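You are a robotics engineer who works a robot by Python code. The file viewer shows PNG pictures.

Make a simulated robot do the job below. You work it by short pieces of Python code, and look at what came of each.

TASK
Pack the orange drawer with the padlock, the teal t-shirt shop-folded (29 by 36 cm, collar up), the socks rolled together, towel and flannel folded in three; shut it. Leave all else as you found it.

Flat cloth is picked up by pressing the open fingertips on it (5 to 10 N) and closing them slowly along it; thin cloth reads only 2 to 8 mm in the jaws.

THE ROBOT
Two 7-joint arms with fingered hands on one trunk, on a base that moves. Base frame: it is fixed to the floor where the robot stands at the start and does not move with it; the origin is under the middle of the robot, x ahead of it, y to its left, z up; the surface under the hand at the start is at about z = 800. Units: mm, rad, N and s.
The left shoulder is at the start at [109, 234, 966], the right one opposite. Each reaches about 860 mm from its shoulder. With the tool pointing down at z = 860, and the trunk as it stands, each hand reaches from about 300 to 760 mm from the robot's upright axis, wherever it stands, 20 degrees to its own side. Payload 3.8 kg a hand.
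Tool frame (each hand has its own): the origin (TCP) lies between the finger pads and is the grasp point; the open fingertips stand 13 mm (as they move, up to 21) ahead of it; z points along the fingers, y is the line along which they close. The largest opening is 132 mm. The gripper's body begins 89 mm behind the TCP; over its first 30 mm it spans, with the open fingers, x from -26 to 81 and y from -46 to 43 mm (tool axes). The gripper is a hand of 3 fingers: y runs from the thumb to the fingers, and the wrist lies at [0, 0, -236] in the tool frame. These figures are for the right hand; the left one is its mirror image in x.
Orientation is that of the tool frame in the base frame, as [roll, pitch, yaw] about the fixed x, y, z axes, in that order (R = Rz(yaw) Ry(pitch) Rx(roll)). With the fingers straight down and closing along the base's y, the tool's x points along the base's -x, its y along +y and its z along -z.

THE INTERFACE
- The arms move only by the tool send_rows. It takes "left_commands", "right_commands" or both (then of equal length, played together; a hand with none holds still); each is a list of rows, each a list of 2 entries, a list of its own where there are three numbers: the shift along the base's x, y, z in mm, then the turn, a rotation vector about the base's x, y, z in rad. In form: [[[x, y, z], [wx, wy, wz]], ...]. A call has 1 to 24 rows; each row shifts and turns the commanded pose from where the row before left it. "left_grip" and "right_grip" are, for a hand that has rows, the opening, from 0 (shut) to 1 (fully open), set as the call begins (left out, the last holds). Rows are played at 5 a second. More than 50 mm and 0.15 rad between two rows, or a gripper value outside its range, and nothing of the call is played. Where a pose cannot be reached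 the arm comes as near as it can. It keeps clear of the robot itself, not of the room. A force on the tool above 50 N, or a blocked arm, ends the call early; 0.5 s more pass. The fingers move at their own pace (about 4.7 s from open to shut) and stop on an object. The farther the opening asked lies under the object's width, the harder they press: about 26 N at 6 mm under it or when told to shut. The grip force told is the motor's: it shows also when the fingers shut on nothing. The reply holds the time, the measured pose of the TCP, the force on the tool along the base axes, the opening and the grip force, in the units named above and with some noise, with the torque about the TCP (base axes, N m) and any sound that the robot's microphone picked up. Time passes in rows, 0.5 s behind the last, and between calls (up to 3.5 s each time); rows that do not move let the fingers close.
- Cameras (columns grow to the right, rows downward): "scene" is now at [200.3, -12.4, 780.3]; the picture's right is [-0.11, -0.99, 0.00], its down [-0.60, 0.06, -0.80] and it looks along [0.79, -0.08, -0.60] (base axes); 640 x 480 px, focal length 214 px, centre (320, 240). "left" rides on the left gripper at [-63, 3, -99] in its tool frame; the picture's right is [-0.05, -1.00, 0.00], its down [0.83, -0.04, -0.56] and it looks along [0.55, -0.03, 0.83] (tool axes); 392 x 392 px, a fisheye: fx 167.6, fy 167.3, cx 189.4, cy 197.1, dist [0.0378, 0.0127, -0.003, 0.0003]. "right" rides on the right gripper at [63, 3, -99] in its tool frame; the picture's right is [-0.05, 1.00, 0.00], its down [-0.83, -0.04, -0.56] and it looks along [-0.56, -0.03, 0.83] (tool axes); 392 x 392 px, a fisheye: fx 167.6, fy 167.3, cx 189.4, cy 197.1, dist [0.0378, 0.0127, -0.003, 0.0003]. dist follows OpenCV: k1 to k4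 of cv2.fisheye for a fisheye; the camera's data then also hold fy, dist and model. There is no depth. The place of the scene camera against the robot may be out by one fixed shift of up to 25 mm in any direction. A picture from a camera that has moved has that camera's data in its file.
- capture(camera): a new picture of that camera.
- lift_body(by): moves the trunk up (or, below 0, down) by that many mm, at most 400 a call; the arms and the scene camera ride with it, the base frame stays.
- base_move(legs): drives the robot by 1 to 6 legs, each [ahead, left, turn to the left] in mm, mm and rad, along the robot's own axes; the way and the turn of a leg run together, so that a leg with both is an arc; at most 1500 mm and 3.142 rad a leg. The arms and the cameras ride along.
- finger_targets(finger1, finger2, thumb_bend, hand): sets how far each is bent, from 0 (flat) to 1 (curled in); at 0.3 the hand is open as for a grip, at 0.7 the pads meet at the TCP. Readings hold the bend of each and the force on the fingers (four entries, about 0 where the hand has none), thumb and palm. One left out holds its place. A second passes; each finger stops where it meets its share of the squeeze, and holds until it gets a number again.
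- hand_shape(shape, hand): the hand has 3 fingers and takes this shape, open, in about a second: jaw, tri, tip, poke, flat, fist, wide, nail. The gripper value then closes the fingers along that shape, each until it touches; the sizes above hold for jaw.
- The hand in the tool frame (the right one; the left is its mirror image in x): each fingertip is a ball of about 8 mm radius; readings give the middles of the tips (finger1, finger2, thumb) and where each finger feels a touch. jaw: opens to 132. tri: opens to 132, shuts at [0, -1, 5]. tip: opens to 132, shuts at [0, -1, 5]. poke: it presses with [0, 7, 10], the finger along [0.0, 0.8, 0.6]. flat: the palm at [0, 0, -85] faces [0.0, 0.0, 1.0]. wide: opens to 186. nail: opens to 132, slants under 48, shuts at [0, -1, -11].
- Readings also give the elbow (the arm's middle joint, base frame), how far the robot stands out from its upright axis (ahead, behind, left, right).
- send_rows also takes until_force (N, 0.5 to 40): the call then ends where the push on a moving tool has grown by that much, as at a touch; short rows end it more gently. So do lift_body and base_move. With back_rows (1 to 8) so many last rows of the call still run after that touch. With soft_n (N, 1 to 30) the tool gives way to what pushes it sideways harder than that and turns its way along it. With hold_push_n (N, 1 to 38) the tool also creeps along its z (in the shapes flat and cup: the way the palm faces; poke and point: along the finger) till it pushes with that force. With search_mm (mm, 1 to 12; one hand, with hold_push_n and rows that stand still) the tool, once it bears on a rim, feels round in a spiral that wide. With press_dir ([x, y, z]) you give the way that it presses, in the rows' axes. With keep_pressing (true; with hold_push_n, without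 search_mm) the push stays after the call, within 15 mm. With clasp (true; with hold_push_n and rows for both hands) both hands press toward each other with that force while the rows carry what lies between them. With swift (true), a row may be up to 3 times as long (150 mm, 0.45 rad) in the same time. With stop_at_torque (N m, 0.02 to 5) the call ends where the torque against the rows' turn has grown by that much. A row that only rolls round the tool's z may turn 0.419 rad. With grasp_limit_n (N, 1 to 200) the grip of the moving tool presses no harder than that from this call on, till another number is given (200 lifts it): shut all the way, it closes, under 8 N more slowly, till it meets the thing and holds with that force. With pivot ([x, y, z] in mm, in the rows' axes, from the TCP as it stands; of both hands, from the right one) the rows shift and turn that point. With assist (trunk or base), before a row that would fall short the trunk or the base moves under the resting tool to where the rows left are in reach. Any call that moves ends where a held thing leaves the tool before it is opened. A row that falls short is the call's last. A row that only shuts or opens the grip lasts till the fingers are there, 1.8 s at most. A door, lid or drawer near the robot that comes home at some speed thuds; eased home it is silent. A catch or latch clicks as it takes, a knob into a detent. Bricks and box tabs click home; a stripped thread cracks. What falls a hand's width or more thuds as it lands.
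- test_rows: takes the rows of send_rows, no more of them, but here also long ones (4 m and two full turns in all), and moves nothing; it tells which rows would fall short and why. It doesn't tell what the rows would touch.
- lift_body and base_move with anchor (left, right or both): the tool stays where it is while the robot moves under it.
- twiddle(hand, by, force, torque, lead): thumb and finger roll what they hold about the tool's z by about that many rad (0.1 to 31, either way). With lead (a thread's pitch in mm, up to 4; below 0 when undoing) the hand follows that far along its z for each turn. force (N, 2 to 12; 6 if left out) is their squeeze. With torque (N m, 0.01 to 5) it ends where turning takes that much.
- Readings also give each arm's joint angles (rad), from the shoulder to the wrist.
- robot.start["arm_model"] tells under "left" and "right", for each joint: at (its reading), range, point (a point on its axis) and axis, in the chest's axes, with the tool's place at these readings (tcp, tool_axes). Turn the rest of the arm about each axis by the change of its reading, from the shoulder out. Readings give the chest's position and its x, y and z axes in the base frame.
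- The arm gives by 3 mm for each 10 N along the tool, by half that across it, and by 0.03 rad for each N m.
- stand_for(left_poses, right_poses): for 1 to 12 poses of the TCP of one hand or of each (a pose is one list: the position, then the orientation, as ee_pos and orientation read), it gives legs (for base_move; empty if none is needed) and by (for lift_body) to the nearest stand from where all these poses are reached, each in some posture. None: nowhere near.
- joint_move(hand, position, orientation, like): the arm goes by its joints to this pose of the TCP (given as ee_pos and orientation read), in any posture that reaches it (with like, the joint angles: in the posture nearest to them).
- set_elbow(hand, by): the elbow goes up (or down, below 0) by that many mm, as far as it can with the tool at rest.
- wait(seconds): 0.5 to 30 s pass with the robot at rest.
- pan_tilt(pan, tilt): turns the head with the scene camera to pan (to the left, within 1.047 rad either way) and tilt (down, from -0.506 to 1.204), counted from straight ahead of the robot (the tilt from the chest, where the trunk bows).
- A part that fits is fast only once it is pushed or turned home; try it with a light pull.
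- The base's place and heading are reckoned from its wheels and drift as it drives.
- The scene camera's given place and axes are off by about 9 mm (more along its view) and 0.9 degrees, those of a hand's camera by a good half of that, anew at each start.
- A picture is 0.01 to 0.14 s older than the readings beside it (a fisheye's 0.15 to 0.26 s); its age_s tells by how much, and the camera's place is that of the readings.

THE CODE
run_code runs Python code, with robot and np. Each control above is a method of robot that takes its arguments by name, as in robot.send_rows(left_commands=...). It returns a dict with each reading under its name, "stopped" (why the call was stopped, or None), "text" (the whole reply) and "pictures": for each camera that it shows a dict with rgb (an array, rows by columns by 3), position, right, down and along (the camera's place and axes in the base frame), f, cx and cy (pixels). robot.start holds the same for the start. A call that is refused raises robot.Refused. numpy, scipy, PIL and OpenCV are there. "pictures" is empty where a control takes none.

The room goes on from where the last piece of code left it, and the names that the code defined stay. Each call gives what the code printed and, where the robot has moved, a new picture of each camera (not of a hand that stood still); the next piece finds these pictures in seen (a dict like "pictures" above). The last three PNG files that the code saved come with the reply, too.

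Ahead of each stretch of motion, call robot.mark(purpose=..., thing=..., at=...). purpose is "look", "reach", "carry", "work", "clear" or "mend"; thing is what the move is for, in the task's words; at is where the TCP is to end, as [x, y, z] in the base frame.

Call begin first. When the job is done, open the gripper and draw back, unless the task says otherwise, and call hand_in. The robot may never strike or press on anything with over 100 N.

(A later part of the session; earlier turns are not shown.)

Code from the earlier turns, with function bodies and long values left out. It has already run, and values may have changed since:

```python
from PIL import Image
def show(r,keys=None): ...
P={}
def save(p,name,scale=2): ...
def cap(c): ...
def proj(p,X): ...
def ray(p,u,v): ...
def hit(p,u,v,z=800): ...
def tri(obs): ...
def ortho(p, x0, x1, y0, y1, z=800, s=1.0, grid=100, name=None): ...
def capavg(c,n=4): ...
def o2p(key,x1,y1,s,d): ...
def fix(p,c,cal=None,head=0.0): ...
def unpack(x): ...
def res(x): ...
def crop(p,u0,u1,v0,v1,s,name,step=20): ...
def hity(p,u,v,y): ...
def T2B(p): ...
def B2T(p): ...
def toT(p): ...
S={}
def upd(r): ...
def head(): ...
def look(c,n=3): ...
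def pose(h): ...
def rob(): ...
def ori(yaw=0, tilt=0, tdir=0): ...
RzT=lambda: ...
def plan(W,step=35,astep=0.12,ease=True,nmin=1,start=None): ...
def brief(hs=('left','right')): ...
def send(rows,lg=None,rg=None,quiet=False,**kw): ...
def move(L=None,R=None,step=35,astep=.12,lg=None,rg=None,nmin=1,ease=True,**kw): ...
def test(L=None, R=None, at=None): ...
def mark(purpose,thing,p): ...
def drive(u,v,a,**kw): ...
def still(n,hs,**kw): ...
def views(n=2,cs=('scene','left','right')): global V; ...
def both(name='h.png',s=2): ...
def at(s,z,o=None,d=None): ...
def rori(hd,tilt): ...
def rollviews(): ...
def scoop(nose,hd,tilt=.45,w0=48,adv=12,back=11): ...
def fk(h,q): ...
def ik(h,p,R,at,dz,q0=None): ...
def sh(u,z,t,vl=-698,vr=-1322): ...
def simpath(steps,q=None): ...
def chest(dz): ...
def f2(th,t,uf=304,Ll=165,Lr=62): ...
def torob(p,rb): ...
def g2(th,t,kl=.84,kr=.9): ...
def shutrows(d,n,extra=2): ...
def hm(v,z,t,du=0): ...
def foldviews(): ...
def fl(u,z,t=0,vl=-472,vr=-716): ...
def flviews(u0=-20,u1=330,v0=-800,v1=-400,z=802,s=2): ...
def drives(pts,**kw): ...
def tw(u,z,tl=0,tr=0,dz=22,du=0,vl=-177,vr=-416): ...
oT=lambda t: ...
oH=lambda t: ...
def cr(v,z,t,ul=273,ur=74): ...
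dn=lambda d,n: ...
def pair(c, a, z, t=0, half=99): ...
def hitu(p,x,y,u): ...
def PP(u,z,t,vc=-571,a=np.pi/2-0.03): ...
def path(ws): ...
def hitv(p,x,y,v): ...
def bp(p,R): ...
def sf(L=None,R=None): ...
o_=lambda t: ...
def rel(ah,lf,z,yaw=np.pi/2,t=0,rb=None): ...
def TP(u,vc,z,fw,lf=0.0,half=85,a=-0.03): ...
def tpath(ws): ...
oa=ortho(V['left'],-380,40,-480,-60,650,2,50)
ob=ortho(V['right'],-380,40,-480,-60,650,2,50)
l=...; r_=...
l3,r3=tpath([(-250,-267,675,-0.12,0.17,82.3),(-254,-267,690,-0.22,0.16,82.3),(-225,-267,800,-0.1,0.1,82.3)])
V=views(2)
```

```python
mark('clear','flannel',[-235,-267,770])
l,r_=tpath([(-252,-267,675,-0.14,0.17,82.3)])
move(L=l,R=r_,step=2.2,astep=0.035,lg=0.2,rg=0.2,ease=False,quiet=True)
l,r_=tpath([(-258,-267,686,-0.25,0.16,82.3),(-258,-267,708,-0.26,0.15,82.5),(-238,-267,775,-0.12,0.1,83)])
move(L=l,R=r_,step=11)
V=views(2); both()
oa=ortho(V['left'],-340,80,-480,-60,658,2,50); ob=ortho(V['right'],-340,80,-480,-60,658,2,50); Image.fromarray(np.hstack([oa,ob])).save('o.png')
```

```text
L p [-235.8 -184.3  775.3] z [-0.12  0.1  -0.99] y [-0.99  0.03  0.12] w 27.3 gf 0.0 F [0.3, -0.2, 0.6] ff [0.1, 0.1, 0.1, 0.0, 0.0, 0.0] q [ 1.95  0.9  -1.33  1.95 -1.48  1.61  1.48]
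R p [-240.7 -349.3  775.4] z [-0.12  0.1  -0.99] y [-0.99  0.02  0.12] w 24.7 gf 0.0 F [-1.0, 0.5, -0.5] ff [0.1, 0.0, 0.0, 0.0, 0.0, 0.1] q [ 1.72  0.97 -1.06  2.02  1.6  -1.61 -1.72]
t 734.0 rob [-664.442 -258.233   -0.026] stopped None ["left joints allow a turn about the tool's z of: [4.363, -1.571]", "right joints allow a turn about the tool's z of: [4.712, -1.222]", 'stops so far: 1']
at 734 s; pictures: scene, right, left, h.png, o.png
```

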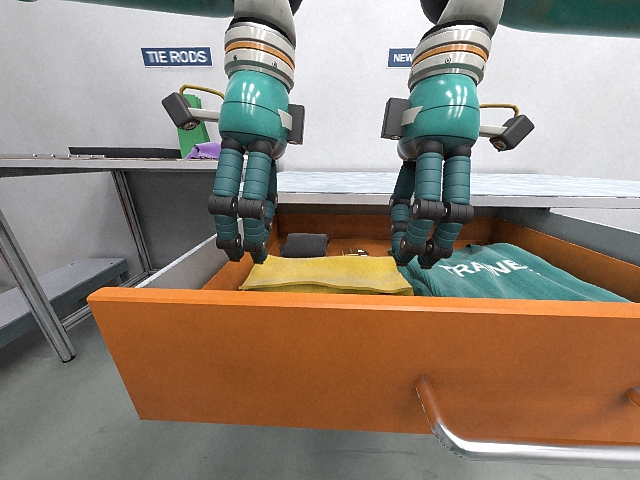

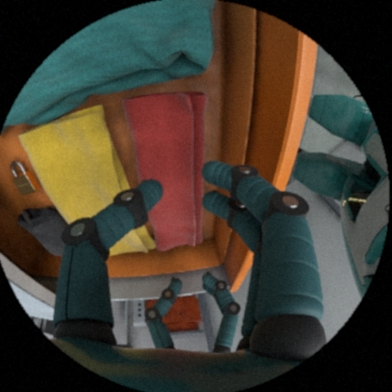

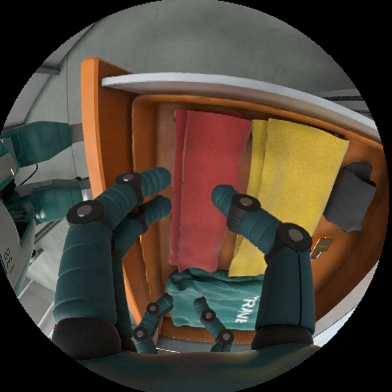

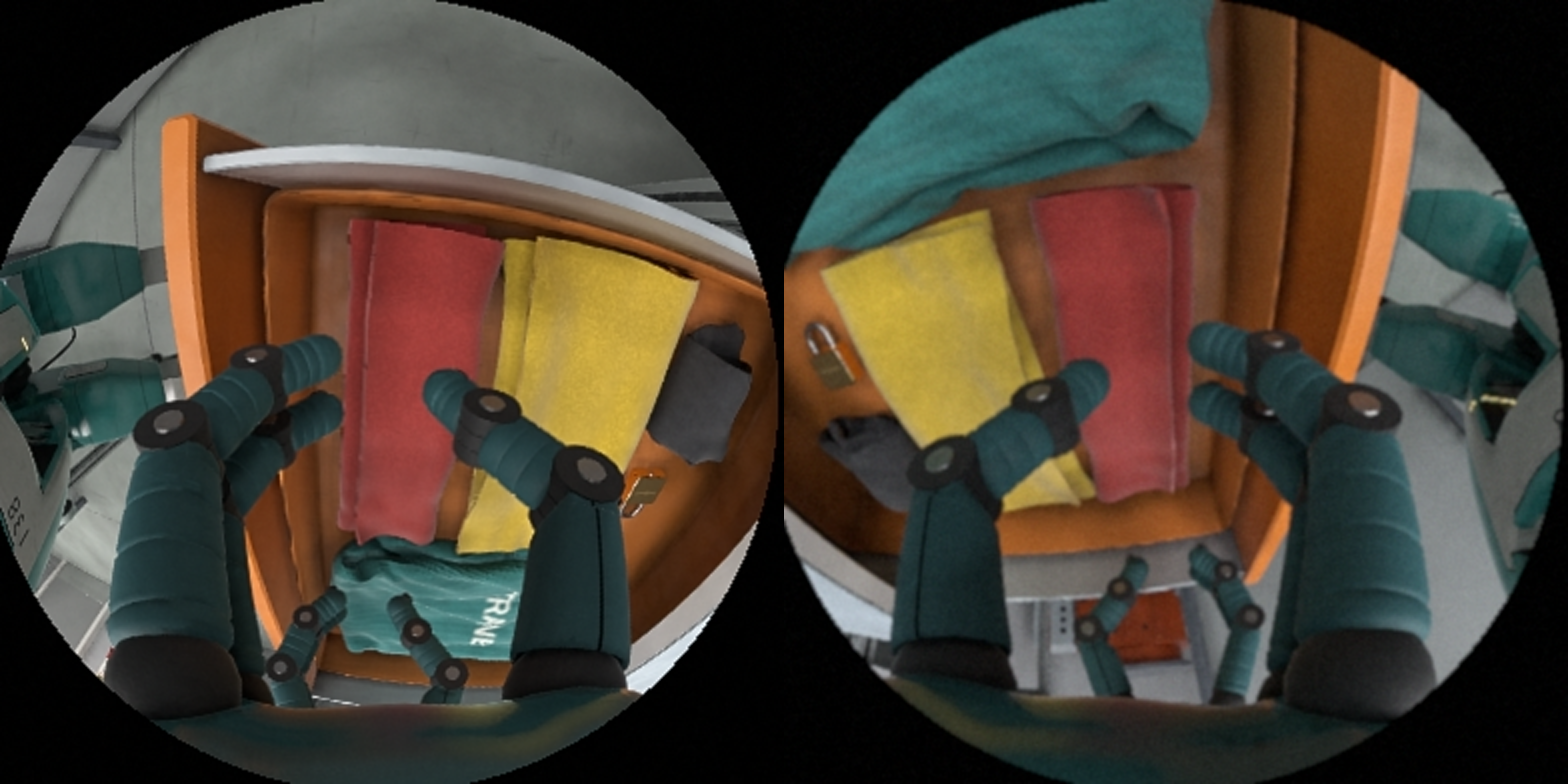

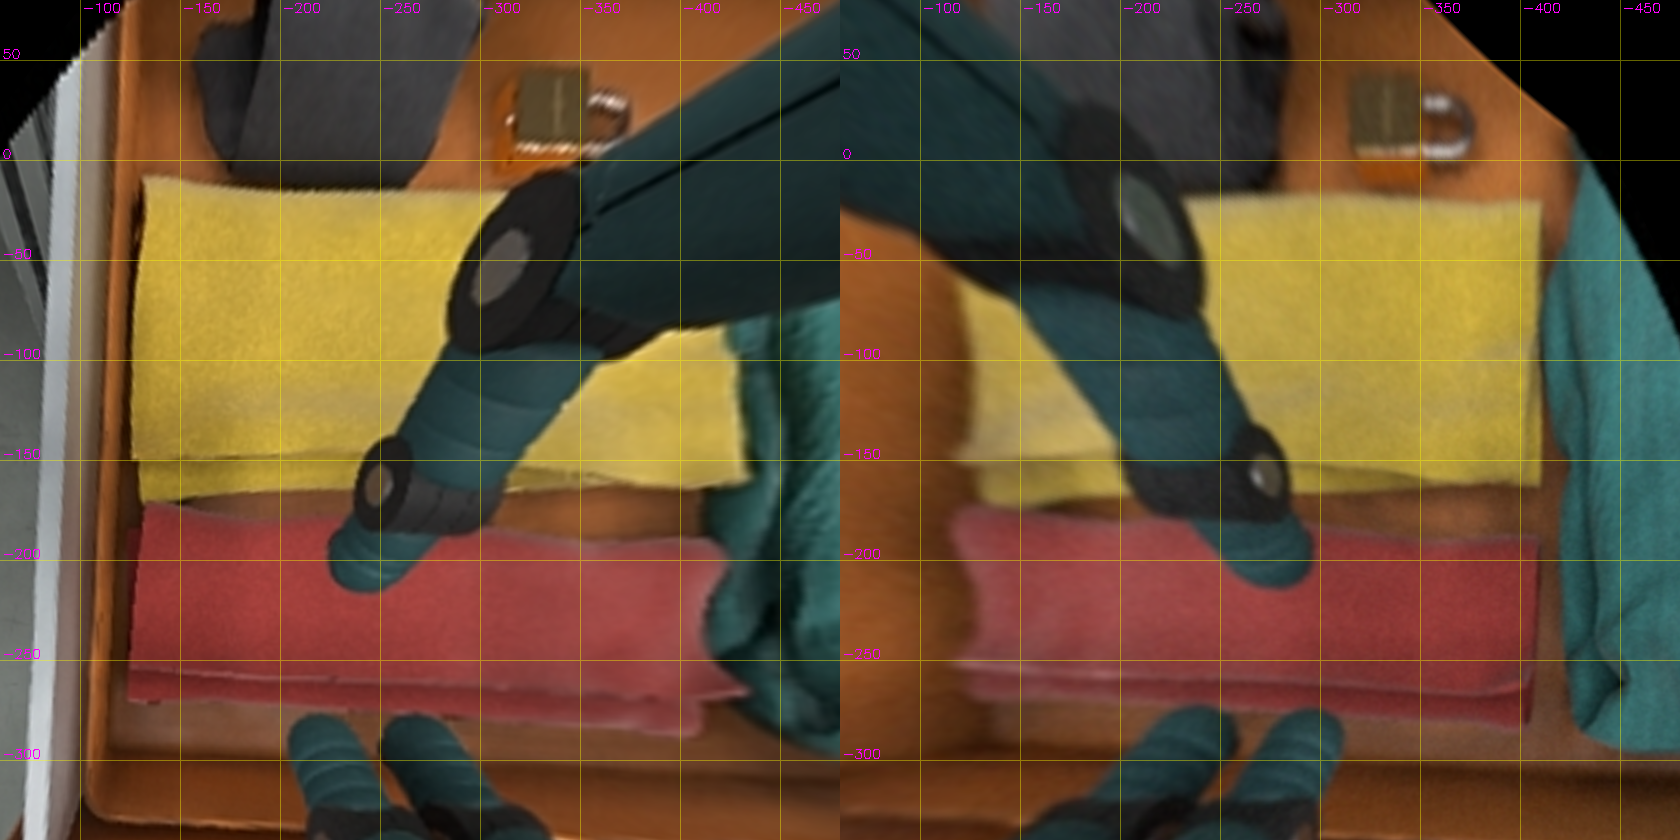

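```python
P['packed']=V
pr=V['right']; pl=V['left']
print('panel outer top R',[np.round(hit(pr,(x-784)/2,y/2,768)) for x,y in [(1417,110),(1395,290),(1372,380)]])
print('panel outer top L',[np.round(hit(pl,x/2,y/2,768)) for x,y in [(163,130),(165,280),(182,390)]])
Rw=[([-262,-420,830],ori(1.15,0.15,1.5)),([-330,-520,835],ori(0.55,0.42,1.4)),([-378,-565,800],ori(0.12,0.58,1.25)),([-376,-565,738],ori(0.0,0.6,1.2))]
Rp=[([-300,-567,738],ori(0.0,0.6,1.0)),([-180,-570,738],ori(0.0,0.7,0.5)),([-60,-573,738],ori(0.0,0.85,0.15)),([10,-575,738],ori(0.0,0.85,0.15))]
test(None,Rw+Rp)
Lw=[([-232,-165,815],ori(np.pi/2,0.05,1.5)),([-235,-130,860],ori(np.pi/2,0,0)),([-245,-90,890],ori(np.pi/2,0,0)),([-250,-70,900],ori(np.pi/2,0,0))]
test(Lw,Rw)
for p_,R_ in Rw[-1:]+Rp:
    print(np.round(R_.apply(np.array(S['right_fingertips']))).tolist(), np.round(R_.apply([[-22,52,-47],[-12,-53,-50],[-22,36,-11],[22,52,-47],[12,-53,-50],[86,0,112*-1],[-45,0,-100]])).tolist())
```

```text
panel outer top R [array([-335., -442.,  768.]), array([-338., -376.,  768.]), array([-341., -332.,  768.])]
panel outer top L [array([-321.,  -86.,  768.]), array([-325., -146.,  768.]), array([-328., -197.,  768.])]
every row is in reach
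every row is in reach
[[-12.0, 22.0, 5.0], [11.0, 20.0, 10.0], [2.0, -16.0, -16.0]] [[9.0, 18.0, 71.0], [5.0, -72.0, 16.0], [17.0, 23.0, 33.0], [-34.0, 21.0, 62.0], [-19.0, -71.0, 11.0], [-107.0, -54.0, 75.0], [24.0, -55.0, 92.0]]
[[-12.0, 22.0, 2.0], [11.0, 20.0, 10.0], [3.0, -17.0, -15.0]] [[2.0, 21.0, 70.0], [0.0, -71.0, 20.0], [15.0, 25.0, 33.0], [-39.0, 25.0, 57.0], [-22.0, -69.0, 12.0], [-116.0, -46.0, 66.0], [12.0, -51.0, 96.0]]
[[-9.0, 23.0, -4.0], [10.0, 21.0, 10.0], [5.0, -20.0, -11.0]] [[-14.0, 32.0, 64.0], [-13.0, -67.0, 29.0], [8.0, 28.0, 32.0], [-50.0, 37.0, 40.0], [-33.0, -64.0, 15.0], [-134.0, -26.0, 37.0], [-20.0, -35.0, 102.0]]
[[-5.0, 23.0, -10.0], [10.0, 21.0, 8.0], [5.0, -22.0, -6.0]] [[-23.0, 45.0, 53.0], [-26.0, -59.0, 36.0], [5.0, 33.0, 28.0], [-52.0, 47.0, 21.0], [-42.0, -58.0, 18.0], [-141.0, -8.0, 10.0], [-44.0, -13.0, 99.0]]
[[-5.0, 23.0, -10.0], [10.0, 21.0, 8.0], [5.0, -22.0, -6.0]] [[-23.0, 45.0, 53.0], [-26.0, -59.0, 36.0], [5.0, 33.0, 28.0], [-52.0, 47.0, 21.0], [-42.0, -58.0, 18.0], [-141.0, -8.0, 10.0], [-44.0, -13.0, 99.0]]
at 734 s; pictures: scene
```

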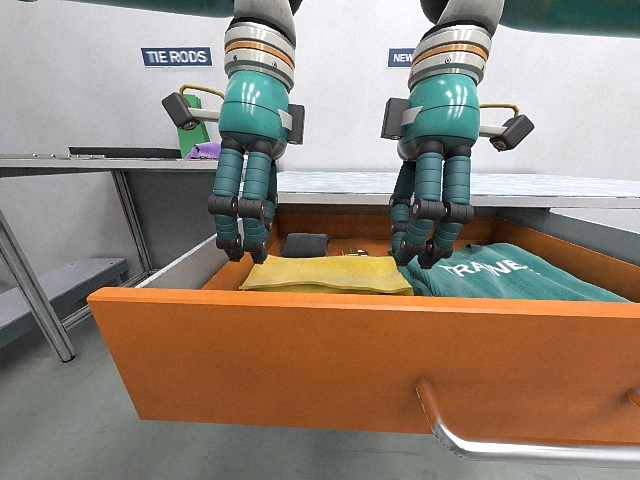

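```python
Rw[-1]=([-378,-565,729],ori(0.0,0.6,1.2))
Rp=[([-300,-567,729],ori(0.0,0.6,1.0)),([-180,-570,729],ori(0.0,0.7,0.5)),([-55,-573,729],ori(0.0,0.85,0.15))]
mark('reach','orange drawer',[-378,-565,729])
move(L=Lw,R=Rw,step=30,astep=0.13,quiet=True)
V=views(1); P['prepush']=V
mark('work','orange drawer',[-20,-574,729])
move(R=Rp,step=13,astep=0.05)
V=views(2); both()
Image.fromarray(V['scene']['rgb']).resize((1280,960),Image.LANCZOS).save('sc.png')
Image.fromarray(P['prepush']['left']['rgb']).resize((980,980),Image.LANCZOS).save('pre.png')
```

```text
R p [ -56.8 -574.3  729. ] z [ 0.74  0.11 -0.66] y [-0.05  0.99  0.11] w 24.2 gf 0.0 F [-4.3, -0.2, 0.2] ff [0.0, 3.8, 0.1, 0.1, 0.0, 0.0] q [ 0.87  1.31 -0.54  1.99  0.6  -0.85 -0.53]
t 743.9 rob [-664.442 -258.233   -0.026] stopped None ["right joints allow a turn about the tool's z of: [6.283, -3.84]", 'stops so far: 1']
at 744 s; pictures: scene, right, left, h.png, sc.png, pre.png
```

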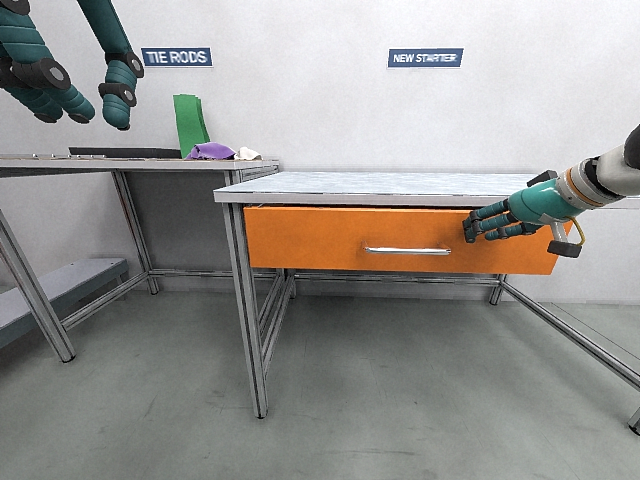

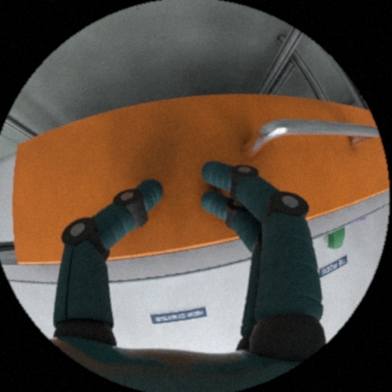

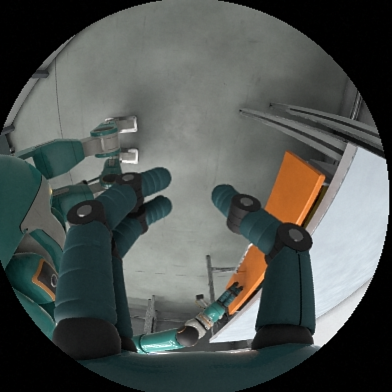

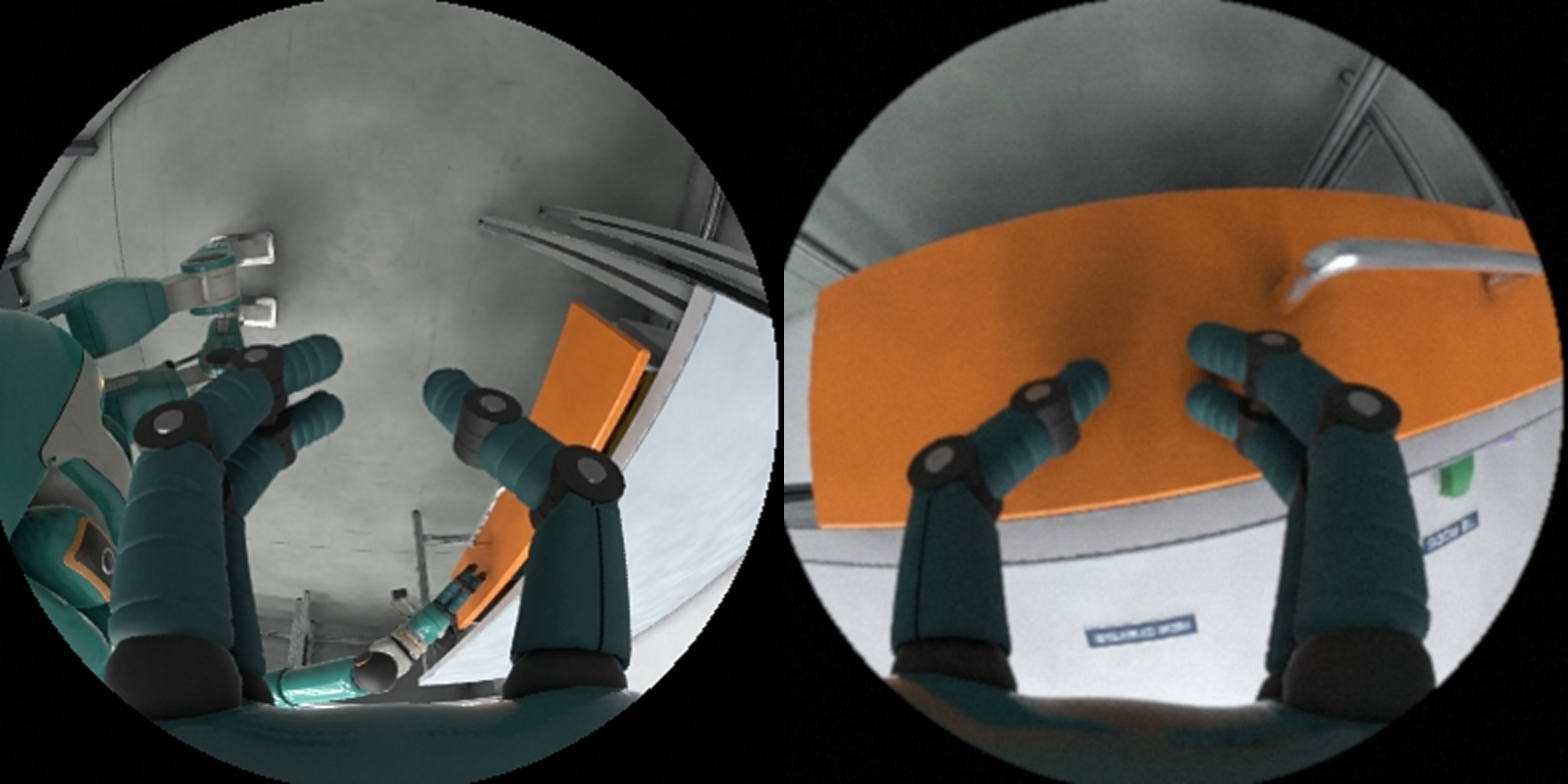

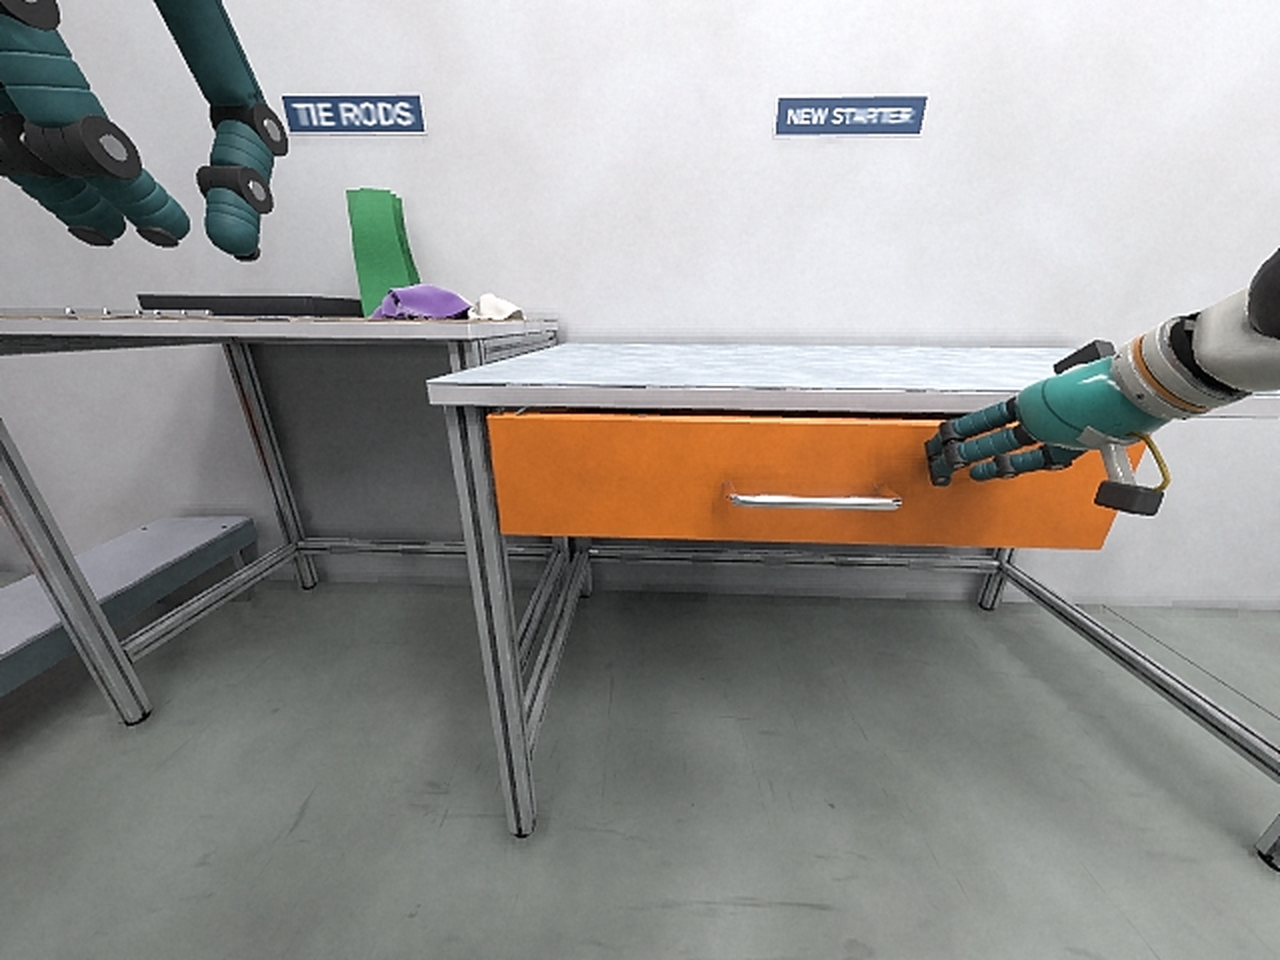

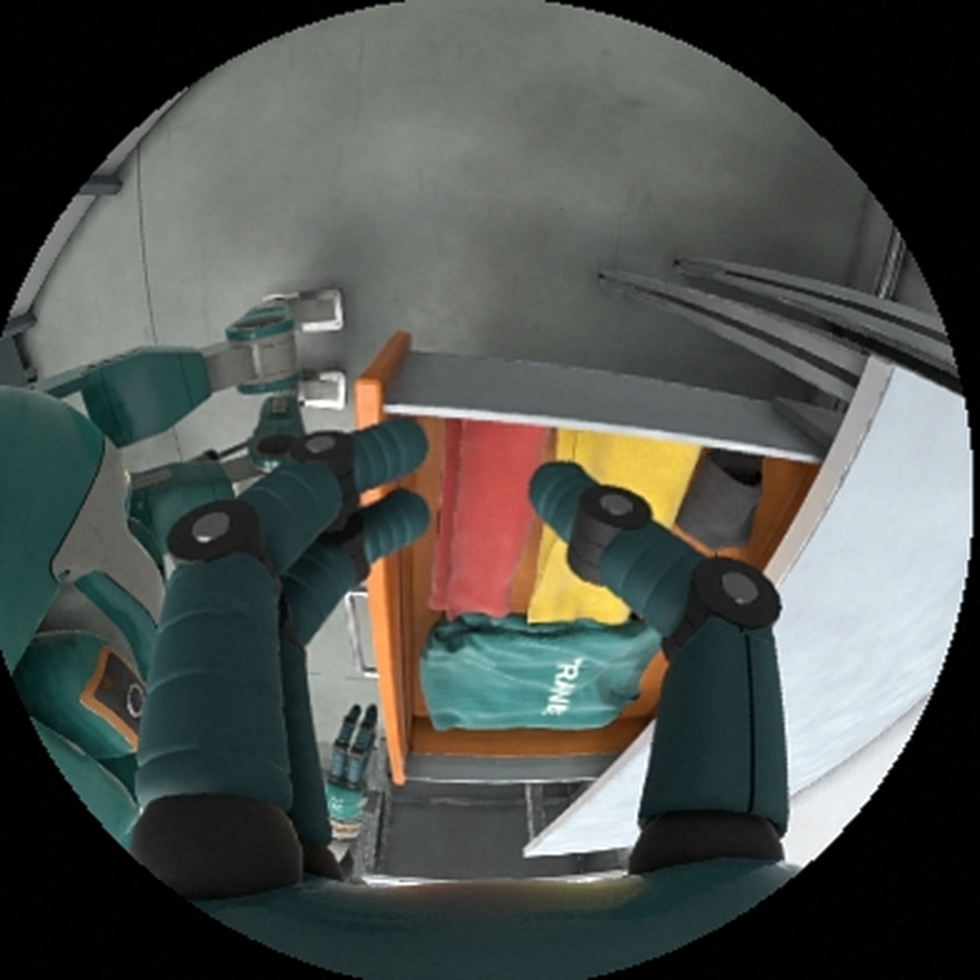

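```python
oE=ori(0.0,0.85,0.15)
move(R=[([5,-576,729],oE)],step=3,ease=False,until_force=7)
print([l for l in S['text'].split('\n') if any(k in l for k in ('stop','sound','touch','heard'))])
V=views(2); both()
crop(V['scene'],200,600,160,300,3,'c.png')
```

```text
R p [ -23.  -573.5  728.9] z [ 0.74  0.12 -0.66] y [-0.05  0.99  0.12] w 25.2 gf 0.0 F [-2.1, 0.7, 0.4] ff [0.0, 1.9, 0.0, 0.0, 0.1, 0.0] q [ 0.97  1.25 -0.58  1.86  0.66 -0.83 -0.62]
t 747.1 rob [-664.343 -258.219   -0.026] stopped stopped in row 13 (right hand): the force on the tool changed by as much as was asked; the commanded pose now lies on the row's line, as far along as the tool got ["right joints allow a turn about the tool's z of: [6.283, -3.84]", 'heard: click', 'stops so far: 1', "stopped in row 13 (right hand): the force on the tool changed by as much as was asked; the commanded pose now lies on the row's line, as far along as the tool got"]
['right_touch: [-, [-15.6, 20.1, 14.1], -]', 'heard: click', 'stops so far: 1', "stopped in row 13 (right hand): the force on the tool changed by as much as was asked; the commanded pose now lies on the row's line, as far along as the tool got"]
at 747 s; pictures: scene, right, h.png, c.png
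```

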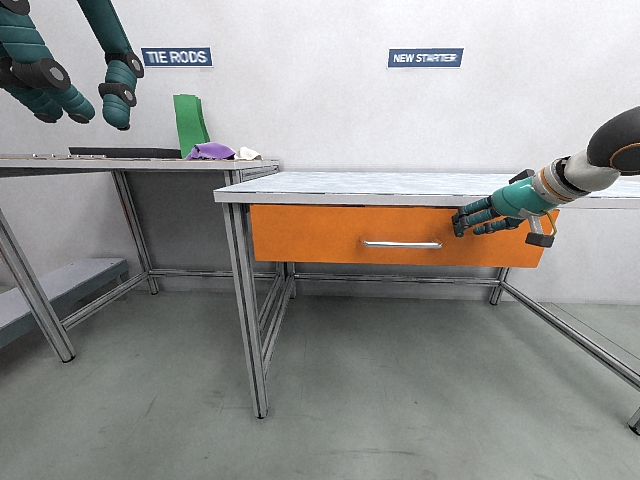

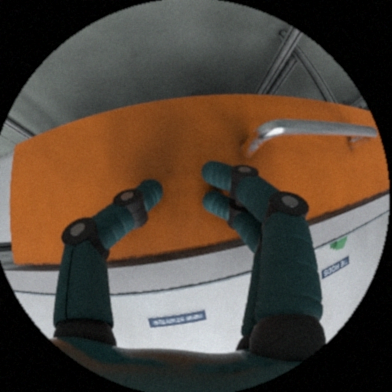

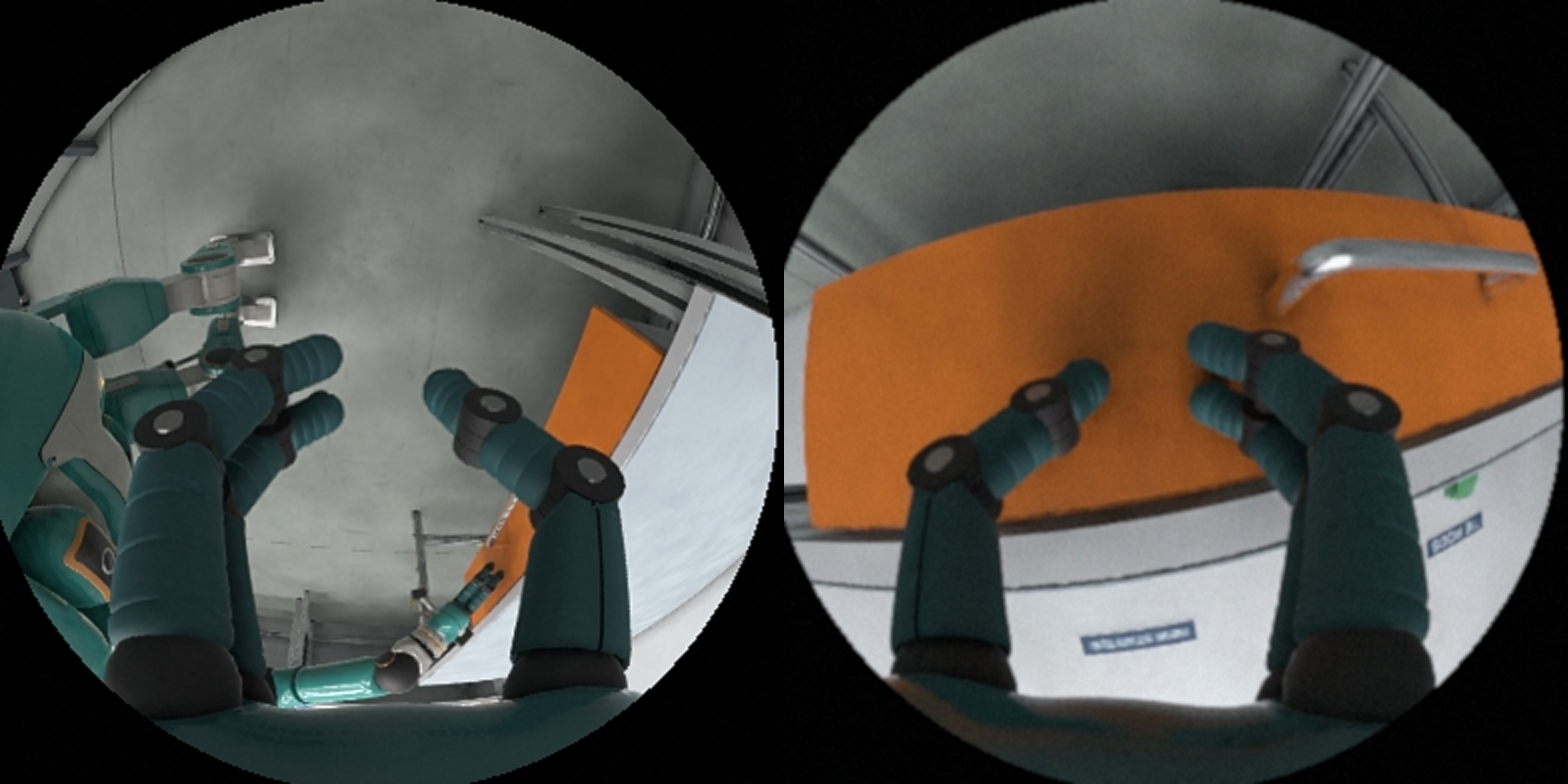

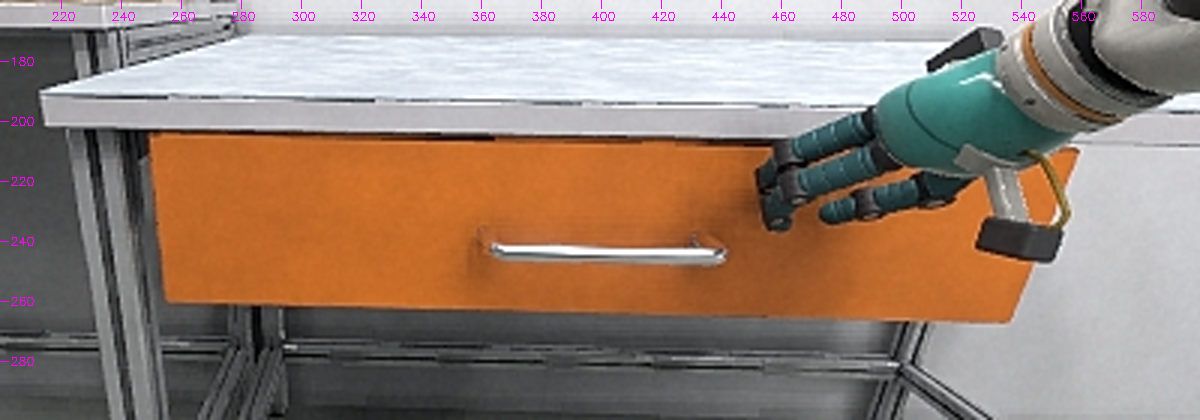

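```python
pl=V['left']; pr=V['right']; sc=V['scene']
def sxy(x,y): return 200+x/3,160+y/3
print('bar right end',tri([(sc,*sxy(718,256)),(pr,(1328-784)/2,256/2)]))
print('bar left end',tri([(sc,*sxy(497,250)),(pr,(1533-784)/2,263/2)]))
print('panel bottom right',tri([(sc,*sxy(1011,322)),(pr,(815-784)/2,291/2)]))
print('panel bottom left',tri([(sc,*sxy(167,302)),(pl,594/2,307/2)]))
print('panel top left',tri([(sc,*sxy(149,134)),(pl,663/2,353/2)]))
print('table corner',tri([(sc,*sxy(42,92)),(pl,713/2,293/2)]),tri([(sc,*sxy(47,126)),(pl,696/2,286/2)]))
print(list(P.keys()))
```

```text
bar right end (array([ -40.425, -505.544,  695.172]), [1.1933037782651685, 1.1933037782652098])
bar left end (array([ -37.739, -352.355,  695.466]), [3.446688987819206, 3.4466889878192797])
panel bottom right (array([  -2.83 , -773.811,  626.271]), [1.167047427536115, 1.1670474275361389])
panel bottom left (array([  26.334, -100.671,  628.228]), [2.4710293956255254, 2.4710293956255507])
panel top left (array([ 26.416, -99.038, 765.665]), [0.028251853503190528, 0.028251853503196426])
table corner (array([ 24.149, -25.713, 796.45 ]), [0.04685958468670749, 0.046859584686854035]) (array([ 26.401, -25.651, 772.448]), [1.7559389564365402, 1.7559389564364092])
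['s0', 'l0', 'r0', 's1', 's2', 'rs', 'ls', 'ss', 's3', 'l3', 'r3', 'sR', 's4', 'l4', 'r4', 's5', 'l5', 'r5', 's6', 'l6', 'r6', 's7', 'l7', 'r7', 's8', 'l8', 'r8', 'shirt_done', 'fl_done', 'y0', 'y1', 'y2', 'y3', 'y4', 'tw_done', 'pk0', 'h0', 'd0', 'd1', 'd2', 'sh0', 'sh1', 'sh2', 'shirt_in', 'shirt_in2', 'towel_in', 'packed', 'prepush']
at 747 s; pictures: none, as the robot has not moved
```

```python
for k in ['s0','ss','h0','d0','pk0']:
    x=P[k]
    if isinstance(x,dict) and 'rgb' in x: print(k,'pic',np.round(x['position']))
    else: print(k,{c:np.round(x[c]['position']).tolist() for c in x})
x=P['h0']
ims=[]
for c in (x if 'rgb' not in x else {'a':x}):
    im_=(x[c] if 'rgb' not in x else x)['rgb']; 
    Image.fromarray(im_).resize((im_.shape[1]*2,im_.shape[0]*2),Image.LANCZOS).save(f'old_{c}.png')
```

```text
s0 pic [ 225.  -12. 1034.]
ss pic [200. -12. 780.]
h0 {'scene': [-506.0, -264.0, 918.0], 'left': [-32.0, -81.0, 1005.0], 'right': [-187.0, -471.0, 788.0]}
d0 {'scene': [-505.0, -264.0, 918.0], 'left': [-32.0, -80.0, 1005.0], 'right': [-337.0, -474.0, 766.0]}
pk0 {'scene': [-97.0, -288.0, 837.0], 'left': [352.0, -175.0, 997.0], 'right': [97.0, -531.0, 1003.0]}
at 747 s; pictures: old_scene.png, old_left.png, old_right.png
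```

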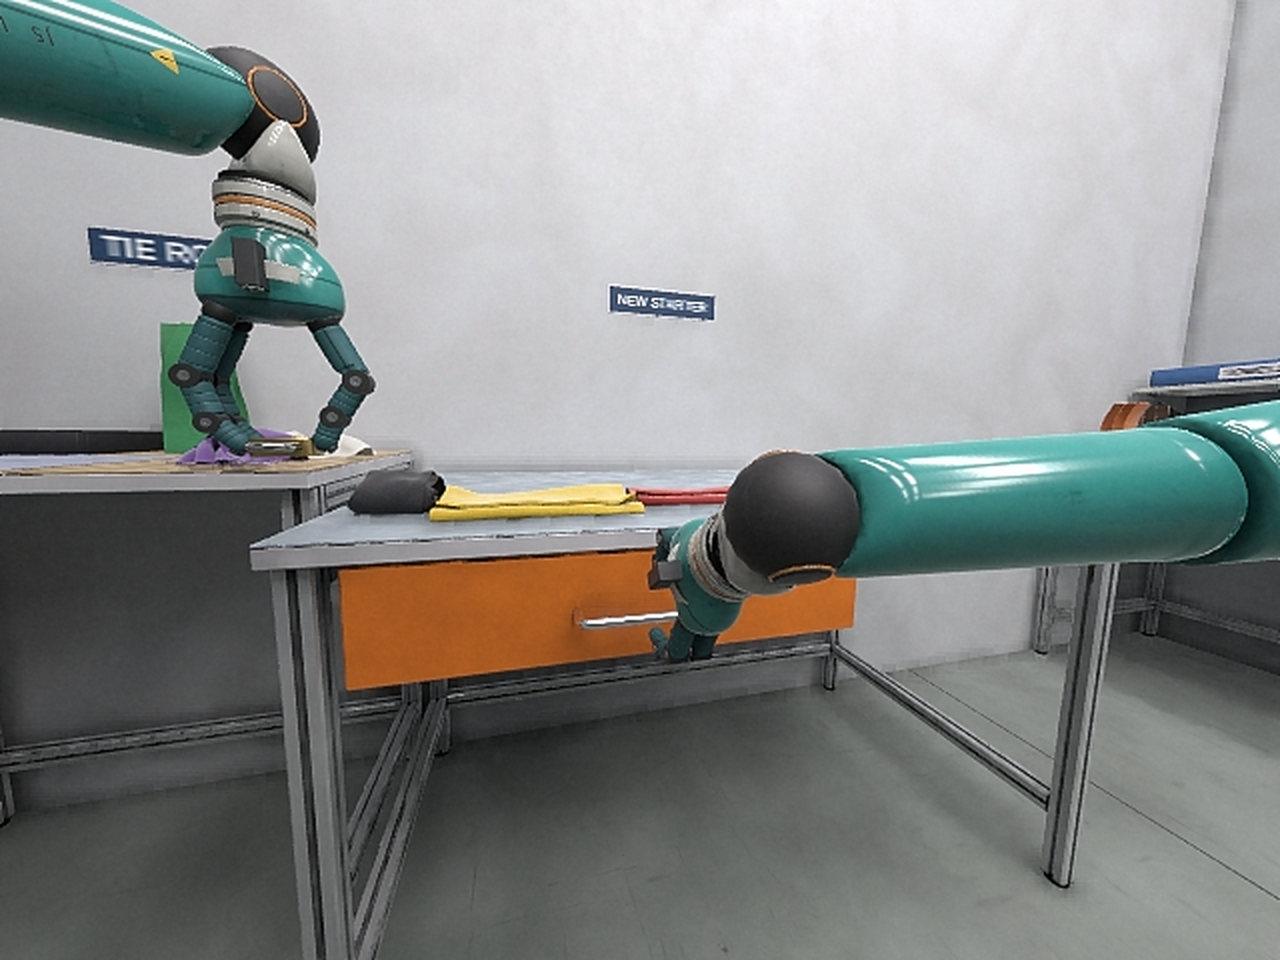

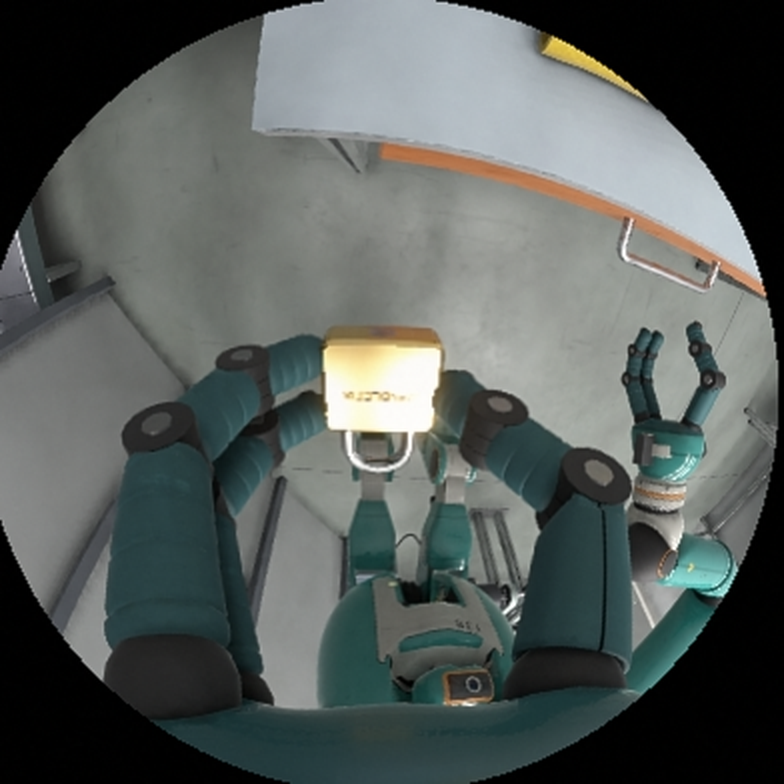

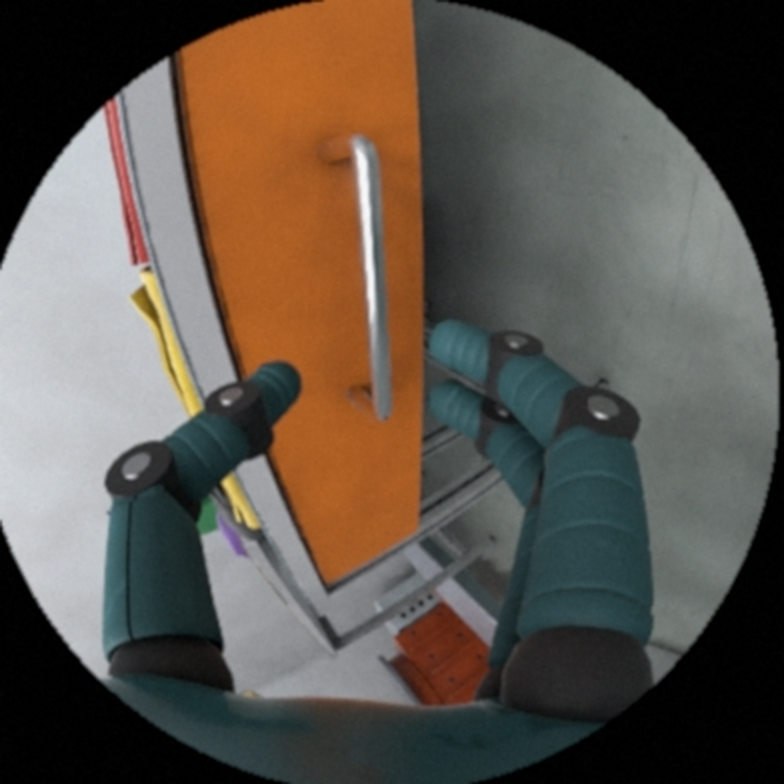

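```python
o=P['h0']['left']
e=[hit(o,x/2,y/2,798) for x,y in [(253,130),(400,135),(550,178),(700,243)]]
b=[hit(o,x/2,y/2,627) for x,y in [(381,158),(500,183),(610,218),(760,292)]]
print(np.round(e)); print(np.round(b))
ce=np.polyfit([q[1] for q in e],[q[0] for q in e],1)
print('old recess',[round(q[0]-np.polyval(ce,q[1]),1) for q in b])
Image.fromarray(o['rgb'][50:160,110:392]).resize((282*5,110*5),Image.LANCZOS).save('a.png')
Image.fromarray(pl['rgb'][130:350,190:392]).resize((202*5,220*5),Image.LANCZOS).save('b.png')
t1=tri([(P['h0']['scene'],347/2,689/2),(o,381/2,158/2)]); t2=tri([(P['h0']['scene'],250/2,547/2),(o,253/2,130/2)]); print(t1,t2)
```

```text
[[   4.   -5.  798.]
 [   4.  -89.  798.]
 [  -3. -182.  798.]
 [  -5. -327.  798.]]
[[   7.  -79.  627.]
 [   2. -208.  627.]
 [  -0. -358.  627.]
 [  -4. -739.  627.]]
old recess [np.float64(4.8), np.float64(3.4), np.float64(5.7), np.float64(13.2)]
(array([  7.073, -80.839, 632.187]), [1.745074232909583, 1.7450742329095679]) (array([  4.259,  -6.893, 798.379]), [2.036196012398958, 2.0361960123990186])
at 747 s; pictures: a.png, b.png
```

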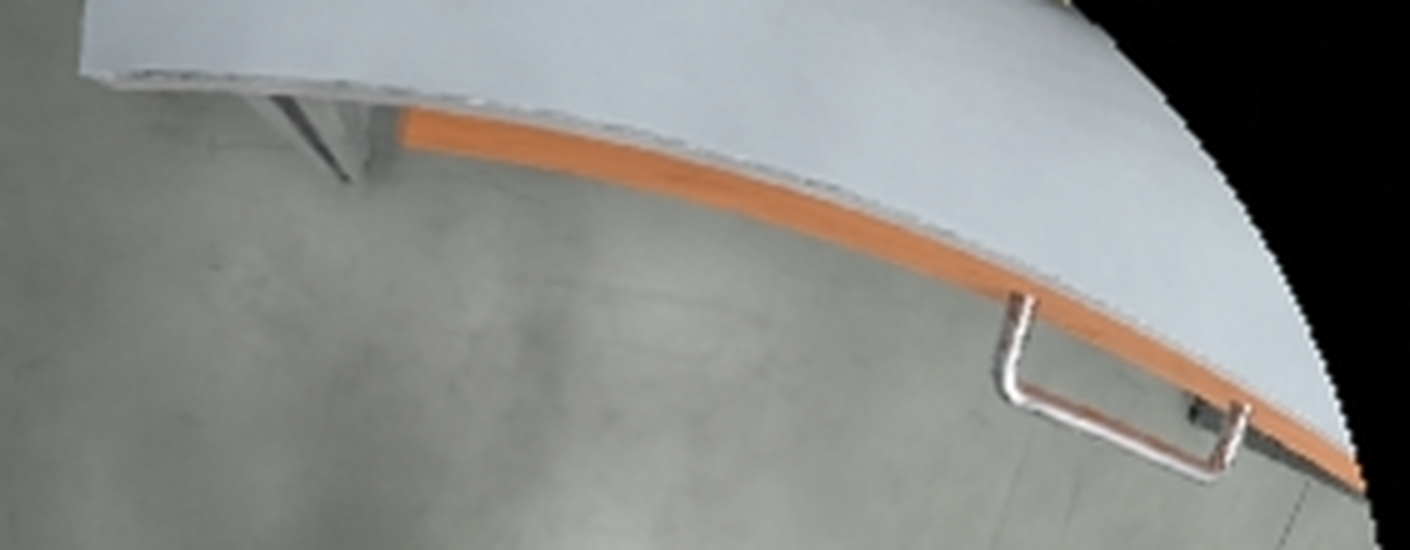

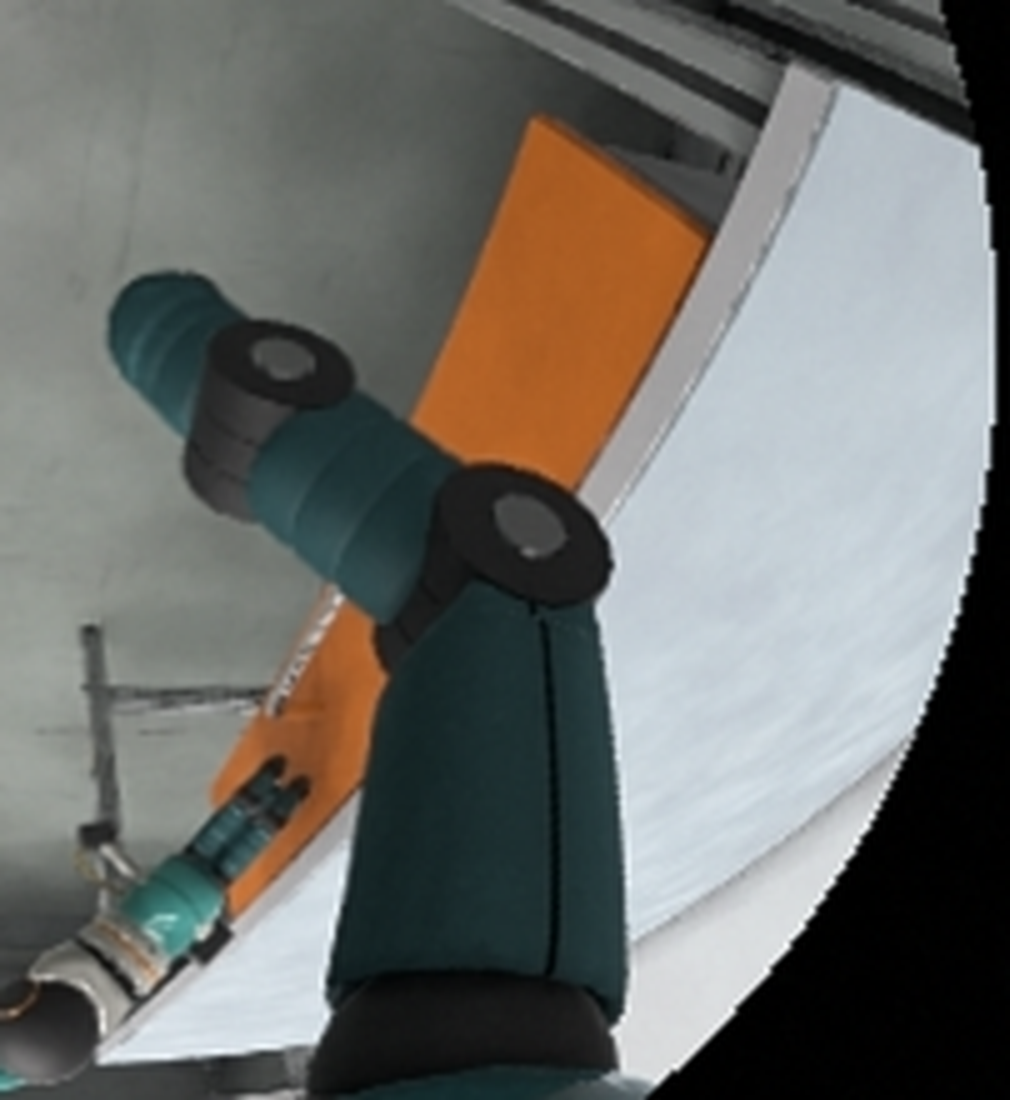

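```python
mark('clear','orange drawer',[-220,-600,880])
pL=pose('left')
Rw=[([-75,-578,745],oE),([-160,-590,810],ori(0.0,0.55,0.15)),([-220,-600,880],ori(0.0,0.25,0.15))]
test([pL]*3,Rw)
move(L=[pL]*3,R=Rw,step=18,lg=1.0,rg=1.0,nmin=19)
V=views(2)
Image.fromarray(V['scene']['rgb']).resize((1280,960),Image.LANCZOS).save('sc.png'); both()
```

```text
every row is in reach
L p [-250.4  -70.   899.6] z [ 0.  0. -1.] y [-1. -0. -0.] w 131.8 gf 0.1 F [0.2, 0.0, 0.5] ff [0.0, 0.0, 0.1, 0.0, 0.0, 0.0] q [ 2.04  1.42 -1.12  2.22 -1.26  1.66  1.33]
R p [-220.3 -600.   881. ] z [ 0.24  0.03 -0.97] y [-0.    1.    0.03] w 130.5 gf 0.0 F [-0.3, 0.0, -0.1] ff [0.0, 0.0, 0.0, 0.0, 0.0, 0.0] q [ 1.07  1.81 -0.29  2.2   1.7  -1.42 -0.74]
t 751.2 rob [-664.442 -258.233   -0.026] stopped None ["left joints allow a turn about the tool's z of: [4.363, -1.745]", "right joints allow a turn about the tool's z of: [3.665, -2.269]", 'stops so far: 1']
at 751 s; pictures: scene, right, left, sc.png, h.png
```

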